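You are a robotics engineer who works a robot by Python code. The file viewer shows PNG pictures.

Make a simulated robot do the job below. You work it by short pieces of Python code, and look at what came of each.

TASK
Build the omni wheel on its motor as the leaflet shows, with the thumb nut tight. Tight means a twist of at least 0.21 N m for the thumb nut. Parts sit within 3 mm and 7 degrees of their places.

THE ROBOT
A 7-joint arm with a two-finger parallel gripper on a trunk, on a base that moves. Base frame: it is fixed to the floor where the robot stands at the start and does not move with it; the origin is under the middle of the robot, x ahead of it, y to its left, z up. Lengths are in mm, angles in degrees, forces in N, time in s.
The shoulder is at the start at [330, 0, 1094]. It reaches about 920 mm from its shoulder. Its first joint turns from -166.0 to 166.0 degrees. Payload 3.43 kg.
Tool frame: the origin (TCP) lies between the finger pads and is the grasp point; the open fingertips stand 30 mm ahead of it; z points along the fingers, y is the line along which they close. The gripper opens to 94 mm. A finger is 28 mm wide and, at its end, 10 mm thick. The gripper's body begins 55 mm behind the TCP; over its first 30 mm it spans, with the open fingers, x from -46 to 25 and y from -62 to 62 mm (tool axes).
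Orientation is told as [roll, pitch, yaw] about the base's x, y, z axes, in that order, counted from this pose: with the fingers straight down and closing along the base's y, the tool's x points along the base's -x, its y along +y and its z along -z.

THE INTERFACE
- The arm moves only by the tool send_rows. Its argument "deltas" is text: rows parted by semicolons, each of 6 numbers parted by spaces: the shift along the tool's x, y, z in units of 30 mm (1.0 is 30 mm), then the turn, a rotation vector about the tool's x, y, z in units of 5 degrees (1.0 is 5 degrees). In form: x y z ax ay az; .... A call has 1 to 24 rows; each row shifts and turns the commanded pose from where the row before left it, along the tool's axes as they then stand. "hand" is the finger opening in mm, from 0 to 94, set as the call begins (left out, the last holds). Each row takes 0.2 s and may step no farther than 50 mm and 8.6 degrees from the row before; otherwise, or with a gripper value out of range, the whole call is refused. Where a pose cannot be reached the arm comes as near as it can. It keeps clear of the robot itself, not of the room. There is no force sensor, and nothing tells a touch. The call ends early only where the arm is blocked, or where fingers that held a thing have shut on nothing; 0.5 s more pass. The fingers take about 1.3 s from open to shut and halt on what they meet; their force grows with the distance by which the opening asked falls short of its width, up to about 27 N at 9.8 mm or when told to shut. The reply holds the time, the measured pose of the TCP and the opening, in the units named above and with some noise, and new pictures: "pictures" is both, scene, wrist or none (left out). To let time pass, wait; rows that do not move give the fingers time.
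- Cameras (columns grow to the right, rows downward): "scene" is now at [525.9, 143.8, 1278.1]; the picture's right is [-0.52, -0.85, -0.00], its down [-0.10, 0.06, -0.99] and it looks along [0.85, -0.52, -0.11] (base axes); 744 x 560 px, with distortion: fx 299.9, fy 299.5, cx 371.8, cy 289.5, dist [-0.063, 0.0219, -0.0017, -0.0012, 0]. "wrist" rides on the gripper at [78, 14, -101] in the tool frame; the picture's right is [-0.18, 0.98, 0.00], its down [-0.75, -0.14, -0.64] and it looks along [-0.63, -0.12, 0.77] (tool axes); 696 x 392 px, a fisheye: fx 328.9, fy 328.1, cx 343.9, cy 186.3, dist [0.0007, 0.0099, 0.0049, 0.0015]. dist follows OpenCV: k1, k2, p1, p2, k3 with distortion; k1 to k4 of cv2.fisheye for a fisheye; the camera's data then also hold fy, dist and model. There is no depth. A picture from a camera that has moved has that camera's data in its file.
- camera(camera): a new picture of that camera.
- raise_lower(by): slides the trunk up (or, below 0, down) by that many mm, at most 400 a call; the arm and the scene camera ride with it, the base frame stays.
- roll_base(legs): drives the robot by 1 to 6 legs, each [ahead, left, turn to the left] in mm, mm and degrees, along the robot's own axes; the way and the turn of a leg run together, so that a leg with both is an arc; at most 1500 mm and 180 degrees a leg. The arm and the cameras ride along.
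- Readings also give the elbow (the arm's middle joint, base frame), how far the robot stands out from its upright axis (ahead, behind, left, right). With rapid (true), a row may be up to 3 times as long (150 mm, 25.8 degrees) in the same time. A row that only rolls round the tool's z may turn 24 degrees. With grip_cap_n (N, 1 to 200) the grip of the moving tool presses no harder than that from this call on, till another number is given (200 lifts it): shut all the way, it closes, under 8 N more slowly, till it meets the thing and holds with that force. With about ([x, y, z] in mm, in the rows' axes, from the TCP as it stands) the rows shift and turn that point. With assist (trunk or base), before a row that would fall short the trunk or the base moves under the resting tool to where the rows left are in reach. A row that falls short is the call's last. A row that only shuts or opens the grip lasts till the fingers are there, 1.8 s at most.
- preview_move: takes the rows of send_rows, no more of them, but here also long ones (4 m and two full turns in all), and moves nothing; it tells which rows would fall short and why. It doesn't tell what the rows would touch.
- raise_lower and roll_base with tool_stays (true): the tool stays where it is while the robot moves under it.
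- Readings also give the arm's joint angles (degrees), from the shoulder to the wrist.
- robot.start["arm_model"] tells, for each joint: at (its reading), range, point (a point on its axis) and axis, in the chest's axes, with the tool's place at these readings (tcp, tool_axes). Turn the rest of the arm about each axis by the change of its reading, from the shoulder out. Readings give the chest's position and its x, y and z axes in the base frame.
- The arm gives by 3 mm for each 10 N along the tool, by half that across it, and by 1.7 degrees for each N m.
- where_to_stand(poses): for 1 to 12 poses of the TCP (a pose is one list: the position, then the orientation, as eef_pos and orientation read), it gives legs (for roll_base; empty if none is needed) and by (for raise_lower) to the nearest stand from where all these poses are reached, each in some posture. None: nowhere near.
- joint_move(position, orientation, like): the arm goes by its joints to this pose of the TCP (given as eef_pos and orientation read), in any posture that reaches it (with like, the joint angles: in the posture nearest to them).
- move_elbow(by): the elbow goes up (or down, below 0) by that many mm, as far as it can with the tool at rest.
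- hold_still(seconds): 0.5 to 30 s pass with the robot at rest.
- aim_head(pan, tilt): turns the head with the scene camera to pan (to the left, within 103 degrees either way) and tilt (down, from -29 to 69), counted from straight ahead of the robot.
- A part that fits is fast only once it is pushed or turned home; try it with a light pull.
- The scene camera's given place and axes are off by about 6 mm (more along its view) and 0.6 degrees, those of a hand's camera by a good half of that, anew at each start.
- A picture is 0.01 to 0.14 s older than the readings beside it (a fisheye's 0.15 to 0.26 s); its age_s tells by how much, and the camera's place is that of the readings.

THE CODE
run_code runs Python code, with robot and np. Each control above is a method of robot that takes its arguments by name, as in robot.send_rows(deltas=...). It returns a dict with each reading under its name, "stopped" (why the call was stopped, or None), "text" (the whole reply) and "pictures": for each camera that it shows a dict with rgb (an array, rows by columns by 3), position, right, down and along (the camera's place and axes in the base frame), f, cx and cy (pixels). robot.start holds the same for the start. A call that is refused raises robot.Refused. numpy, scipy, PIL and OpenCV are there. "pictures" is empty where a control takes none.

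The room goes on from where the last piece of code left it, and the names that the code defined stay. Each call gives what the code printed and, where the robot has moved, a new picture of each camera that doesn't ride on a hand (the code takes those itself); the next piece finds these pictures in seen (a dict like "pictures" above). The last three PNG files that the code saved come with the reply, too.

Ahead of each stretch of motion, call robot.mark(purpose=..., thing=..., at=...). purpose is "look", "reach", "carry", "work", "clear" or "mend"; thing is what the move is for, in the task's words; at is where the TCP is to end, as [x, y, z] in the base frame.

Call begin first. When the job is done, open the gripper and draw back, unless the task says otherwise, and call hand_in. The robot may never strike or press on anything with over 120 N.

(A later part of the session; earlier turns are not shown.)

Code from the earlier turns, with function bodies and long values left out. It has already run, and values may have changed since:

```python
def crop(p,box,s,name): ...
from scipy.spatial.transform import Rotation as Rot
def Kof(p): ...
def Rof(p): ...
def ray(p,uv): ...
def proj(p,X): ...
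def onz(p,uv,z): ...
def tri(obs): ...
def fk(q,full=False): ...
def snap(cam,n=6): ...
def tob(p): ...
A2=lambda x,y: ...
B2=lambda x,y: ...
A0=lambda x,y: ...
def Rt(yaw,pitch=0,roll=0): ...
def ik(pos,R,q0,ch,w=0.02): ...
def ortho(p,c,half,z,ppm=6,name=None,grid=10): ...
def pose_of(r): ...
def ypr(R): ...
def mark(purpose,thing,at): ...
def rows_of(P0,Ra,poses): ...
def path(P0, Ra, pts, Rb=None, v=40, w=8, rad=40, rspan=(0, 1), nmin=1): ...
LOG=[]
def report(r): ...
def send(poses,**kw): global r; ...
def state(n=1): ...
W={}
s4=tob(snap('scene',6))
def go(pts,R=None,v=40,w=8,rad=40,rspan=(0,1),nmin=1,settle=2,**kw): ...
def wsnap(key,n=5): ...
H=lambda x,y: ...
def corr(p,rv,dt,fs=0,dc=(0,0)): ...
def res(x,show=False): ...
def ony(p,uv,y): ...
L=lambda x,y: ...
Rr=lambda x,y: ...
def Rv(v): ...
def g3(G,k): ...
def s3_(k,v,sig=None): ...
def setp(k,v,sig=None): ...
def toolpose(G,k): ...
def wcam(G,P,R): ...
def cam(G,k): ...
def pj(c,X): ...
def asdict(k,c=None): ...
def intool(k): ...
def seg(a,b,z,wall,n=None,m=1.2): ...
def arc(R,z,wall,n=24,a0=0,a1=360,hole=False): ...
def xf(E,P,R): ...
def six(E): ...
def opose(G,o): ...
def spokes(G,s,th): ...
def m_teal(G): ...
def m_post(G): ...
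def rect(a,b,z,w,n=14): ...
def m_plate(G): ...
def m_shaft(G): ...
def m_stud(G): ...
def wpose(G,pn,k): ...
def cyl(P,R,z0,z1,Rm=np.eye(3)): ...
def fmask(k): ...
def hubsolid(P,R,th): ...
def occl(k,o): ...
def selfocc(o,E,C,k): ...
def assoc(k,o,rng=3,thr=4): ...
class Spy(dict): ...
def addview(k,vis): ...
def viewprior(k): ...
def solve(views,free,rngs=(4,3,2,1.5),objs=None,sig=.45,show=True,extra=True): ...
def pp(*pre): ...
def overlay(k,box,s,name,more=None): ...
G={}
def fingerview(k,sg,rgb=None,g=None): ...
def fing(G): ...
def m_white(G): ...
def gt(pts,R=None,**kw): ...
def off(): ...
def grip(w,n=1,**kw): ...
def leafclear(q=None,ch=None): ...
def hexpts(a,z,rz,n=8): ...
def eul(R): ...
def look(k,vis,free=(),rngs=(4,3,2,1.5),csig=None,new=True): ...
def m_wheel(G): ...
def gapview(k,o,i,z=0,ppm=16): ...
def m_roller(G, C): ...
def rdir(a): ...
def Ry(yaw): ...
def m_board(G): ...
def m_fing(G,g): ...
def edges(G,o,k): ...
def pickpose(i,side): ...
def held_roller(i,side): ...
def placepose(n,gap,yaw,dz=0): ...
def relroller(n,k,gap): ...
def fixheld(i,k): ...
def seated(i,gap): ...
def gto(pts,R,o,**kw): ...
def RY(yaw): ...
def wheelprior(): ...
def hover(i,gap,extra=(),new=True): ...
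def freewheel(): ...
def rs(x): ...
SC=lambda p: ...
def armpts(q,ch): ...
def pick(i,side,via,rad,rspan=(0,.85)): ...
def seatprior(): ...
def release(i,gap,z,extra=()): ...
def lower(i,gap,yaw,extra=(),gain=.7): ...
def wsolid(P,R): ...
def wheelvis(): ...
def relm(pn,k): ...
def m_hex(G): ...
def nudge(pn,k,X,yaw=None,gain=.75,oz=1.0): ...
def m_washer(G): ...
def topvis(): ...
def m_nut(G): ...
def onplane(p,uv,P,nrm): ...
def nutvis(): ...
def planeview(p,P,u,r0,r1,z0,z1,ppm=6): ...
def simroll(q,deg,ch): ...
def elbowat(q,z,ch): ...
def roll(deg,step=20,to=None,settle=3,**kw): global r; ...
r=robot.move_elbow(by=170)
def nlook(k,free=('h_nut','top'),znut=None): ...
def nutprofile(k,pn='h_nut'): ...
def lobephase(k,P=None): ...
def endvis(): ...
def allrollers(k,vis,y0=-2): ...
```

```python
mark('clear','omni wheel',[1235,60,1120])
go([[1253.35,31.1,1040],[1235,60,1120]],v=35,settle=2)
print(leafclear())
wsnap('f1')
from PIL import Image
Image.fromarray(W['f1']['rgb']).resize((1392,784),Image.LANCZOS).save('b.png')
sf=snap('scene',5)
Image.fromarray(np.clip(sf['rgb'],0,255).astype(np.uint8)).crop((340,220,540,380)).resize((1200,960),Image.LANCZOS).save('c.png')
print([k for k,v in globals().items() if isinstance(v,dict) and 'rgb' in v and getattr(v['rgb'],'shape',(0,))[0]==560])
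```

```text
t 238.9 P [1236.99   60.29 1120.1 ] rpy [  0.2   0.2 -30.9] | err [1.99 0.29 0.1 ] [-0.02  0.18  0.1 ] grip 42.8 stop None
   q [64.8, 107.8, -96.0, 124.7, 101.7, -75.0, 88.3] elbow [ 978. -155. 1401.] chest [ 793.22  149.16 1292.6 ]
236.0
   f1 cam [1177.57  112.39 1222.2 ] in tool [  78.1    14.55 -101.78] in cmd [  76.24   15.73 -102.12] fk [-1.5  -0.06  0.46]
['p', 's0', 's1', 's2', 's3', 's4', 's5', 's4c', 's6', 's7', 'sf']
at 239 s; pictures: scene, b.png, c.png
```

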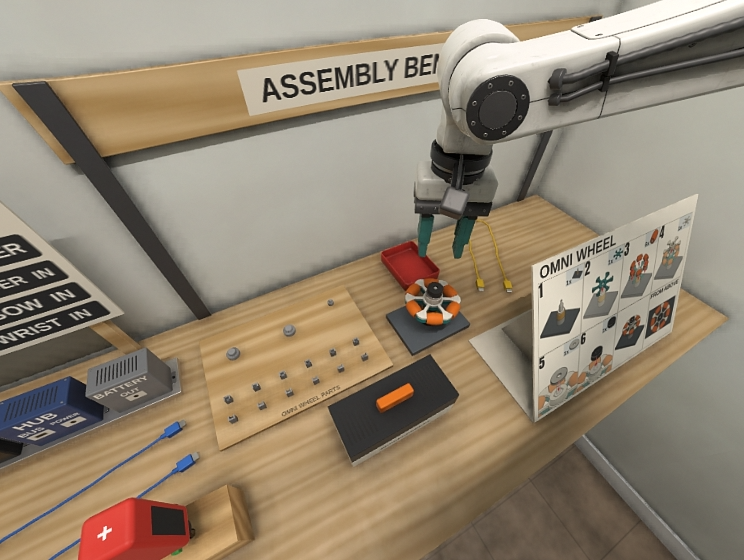

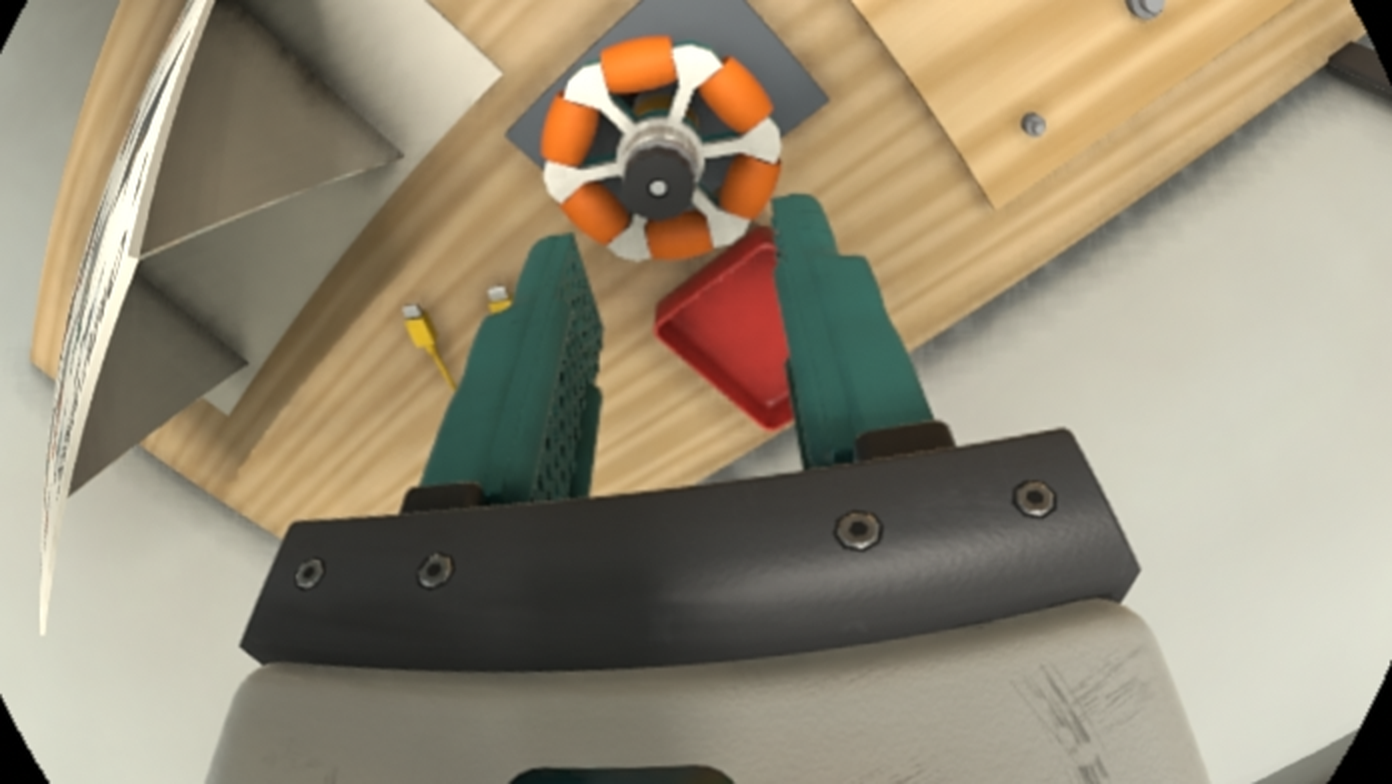

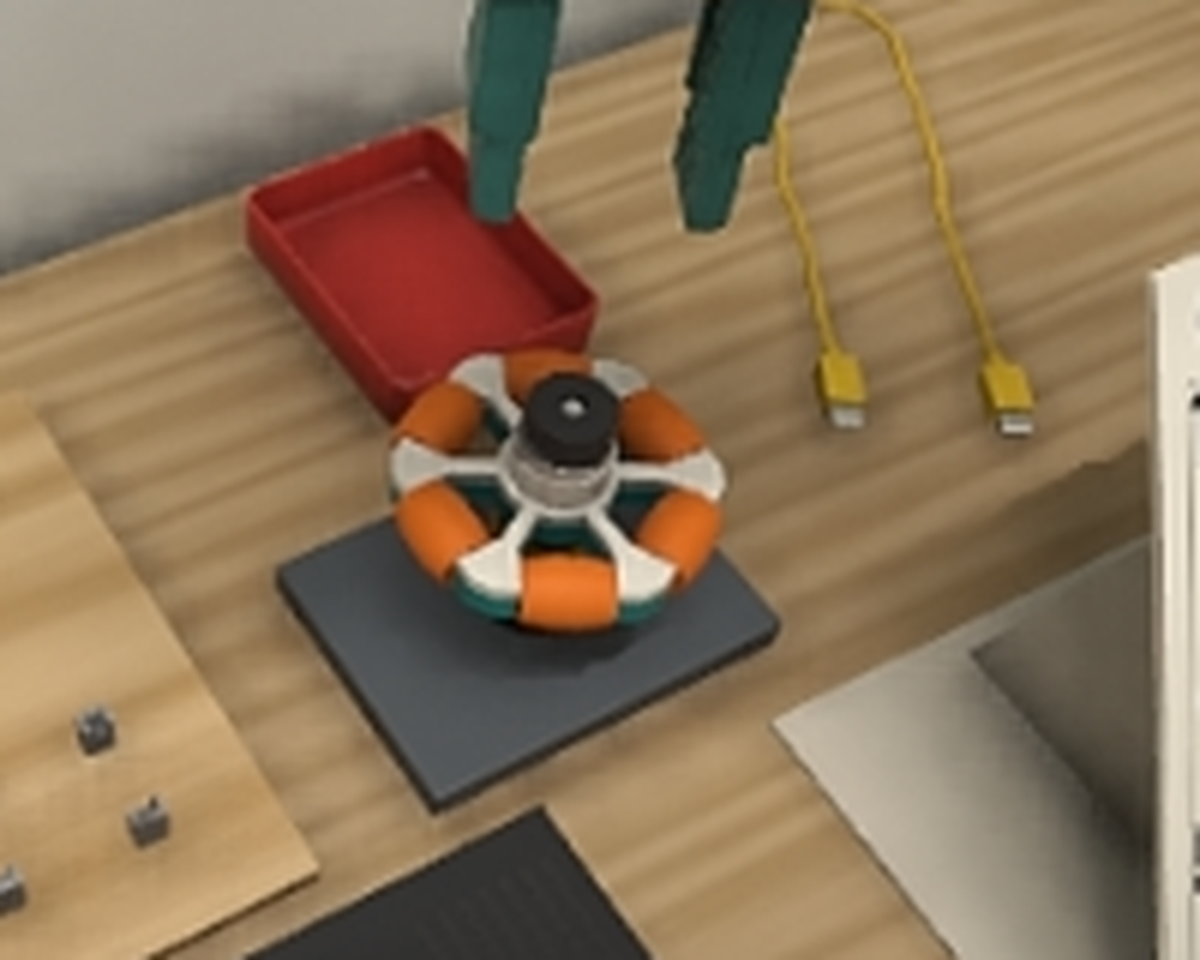

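```python
allrollers('f1',endvis(),y0=-.3)
for n_ in ['s0','s1','s2','s3','s4','s5','s6','s7','sf']:
    print(n_,np.round(globals()[n_]['position']),np.round(globals()[n_]['along'],2))
Image.fromarray(np.hstack([np.clip(s4['rgb'],0,255).astype(np.uint8),np.clip(sf['rgb'],0,255).astype(np.uint8)])).save('b.png')
```

```text
f1 dP [ 1.24 -0.3   0.38] r [ 0.1   0.11 -0.02] nut2:49/1.31 top:42/0.24 washer2:2/1.63 s0:36/0.21 s1:29/0.57 s2:36/0.29 s3:28/0.44 s4:36/0.42 s5:29/0.34 plate:26/0.17 board:31/0.40 post1:8/0.24
top.Px=1253.50(0.12) top.Py=31.44(0.11) top.Pz=939.19(0.14) top.rz=-0.25(0.21) top.rx=-0.03(0.40) top.ry=-0.08(0.40)
nut2.Px=1253.64(0.14) nut2.Py=31.17(0.14) nut2.Pz=971.34(0.19) nut2.rz=-24.48(2.10)
0 90 36 [43.66 -0.79 64.93]
1 -90 29 [43.52 -0.76 64.93]
2 150 36 [43.61 -0.91 64.94]
3 -30 28 [44.04 -0.82 64.94]
4 210 36 [43.63 -0.87 64.92]
5 30 29 [44.54 -0.69 64.93]
s0 [ 397.  374. 1278.] [ 0.99 -0.06 -0.11]
s1 [ 380.  380. 1207.] [ 0.64  0.   -0.77]
s2 [ 978.  306. 1207.] [ 0.57 -0.3  -0.77]
s3 [ 978.  306. 1405.] [ 0.57 -0.3  -0.77]
s4 [ 978.  306. 1407.] [ 0.57 -0.3  -0.77]
s5 [ 979.  308. 1409.] [ 0.57 -0.29 -0.77]
s6 [ 979.  308. 1407.] [ 0.57 -0.29 -0.77]
s7 [1007. -189. 1407.] [ 0.36 -0.53 -0.77]
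sf [1007. -189. 1406.] [ 0.36 -0.53 -0.77]
at 239 s; pictures: a.png, b.png
```

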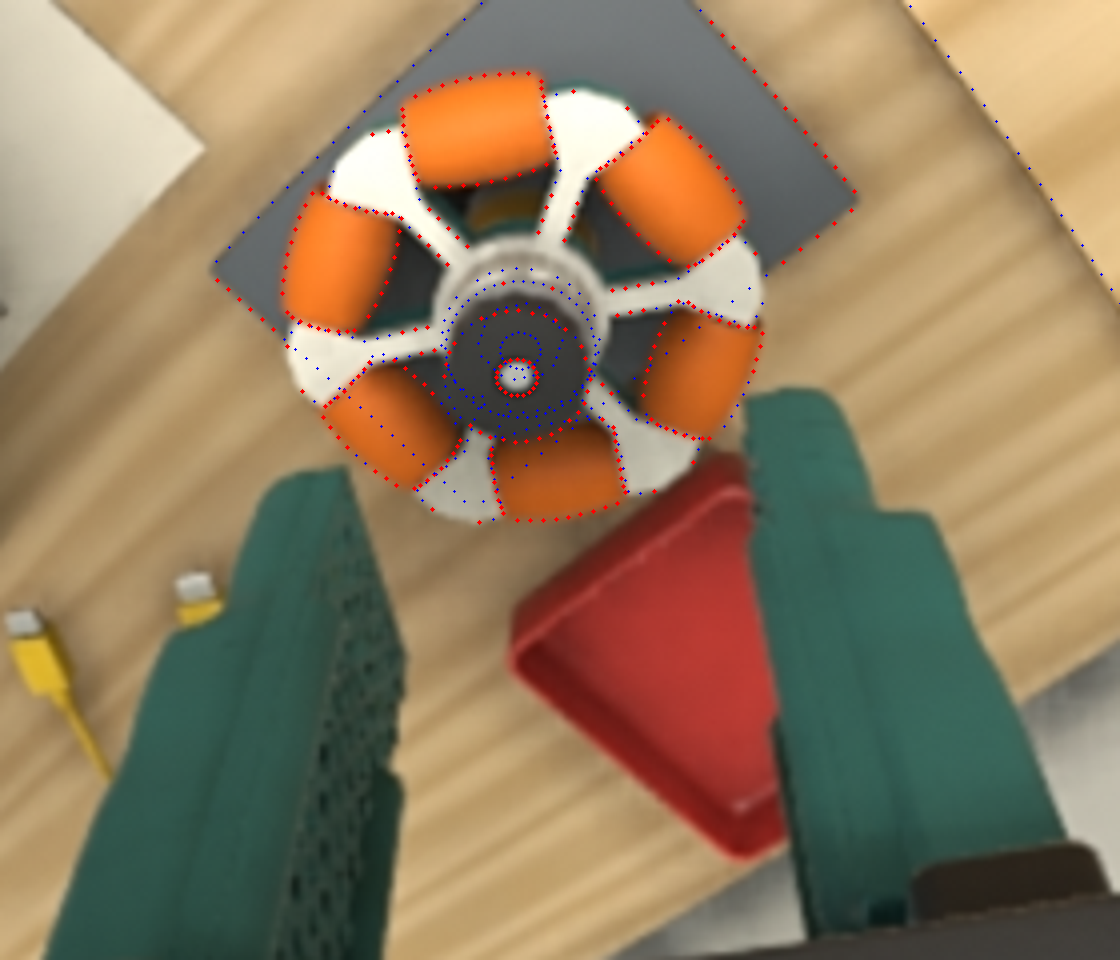

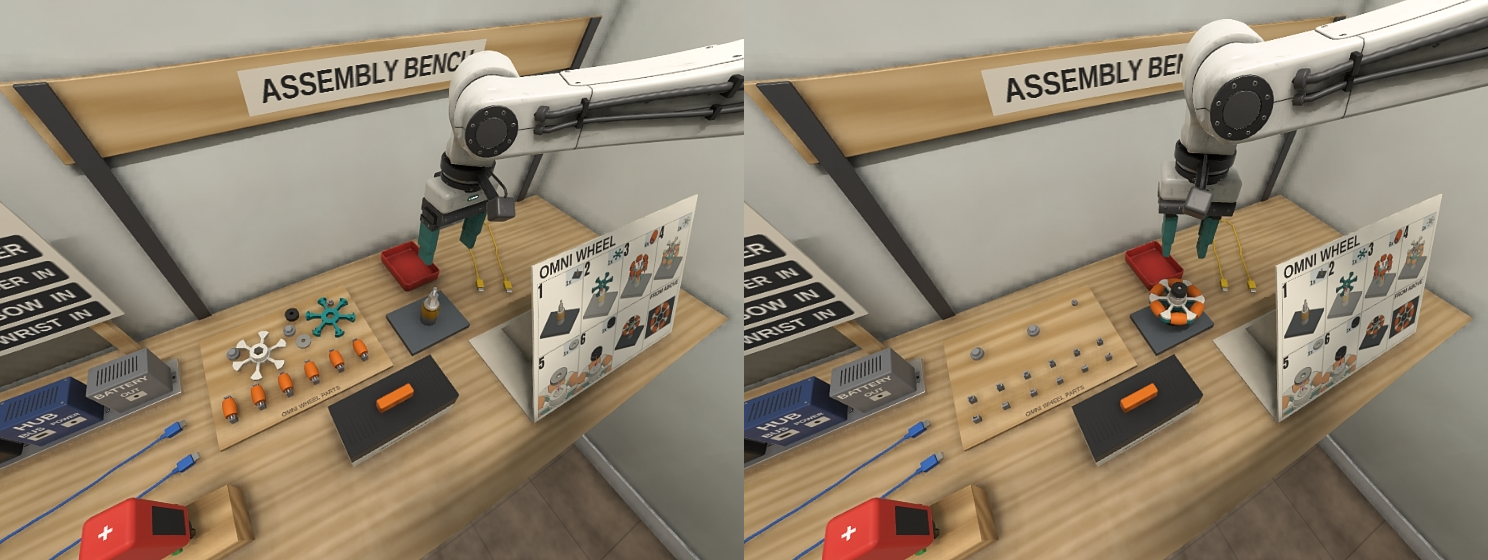

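Request:
hand_in()

```text
Handed in.
```

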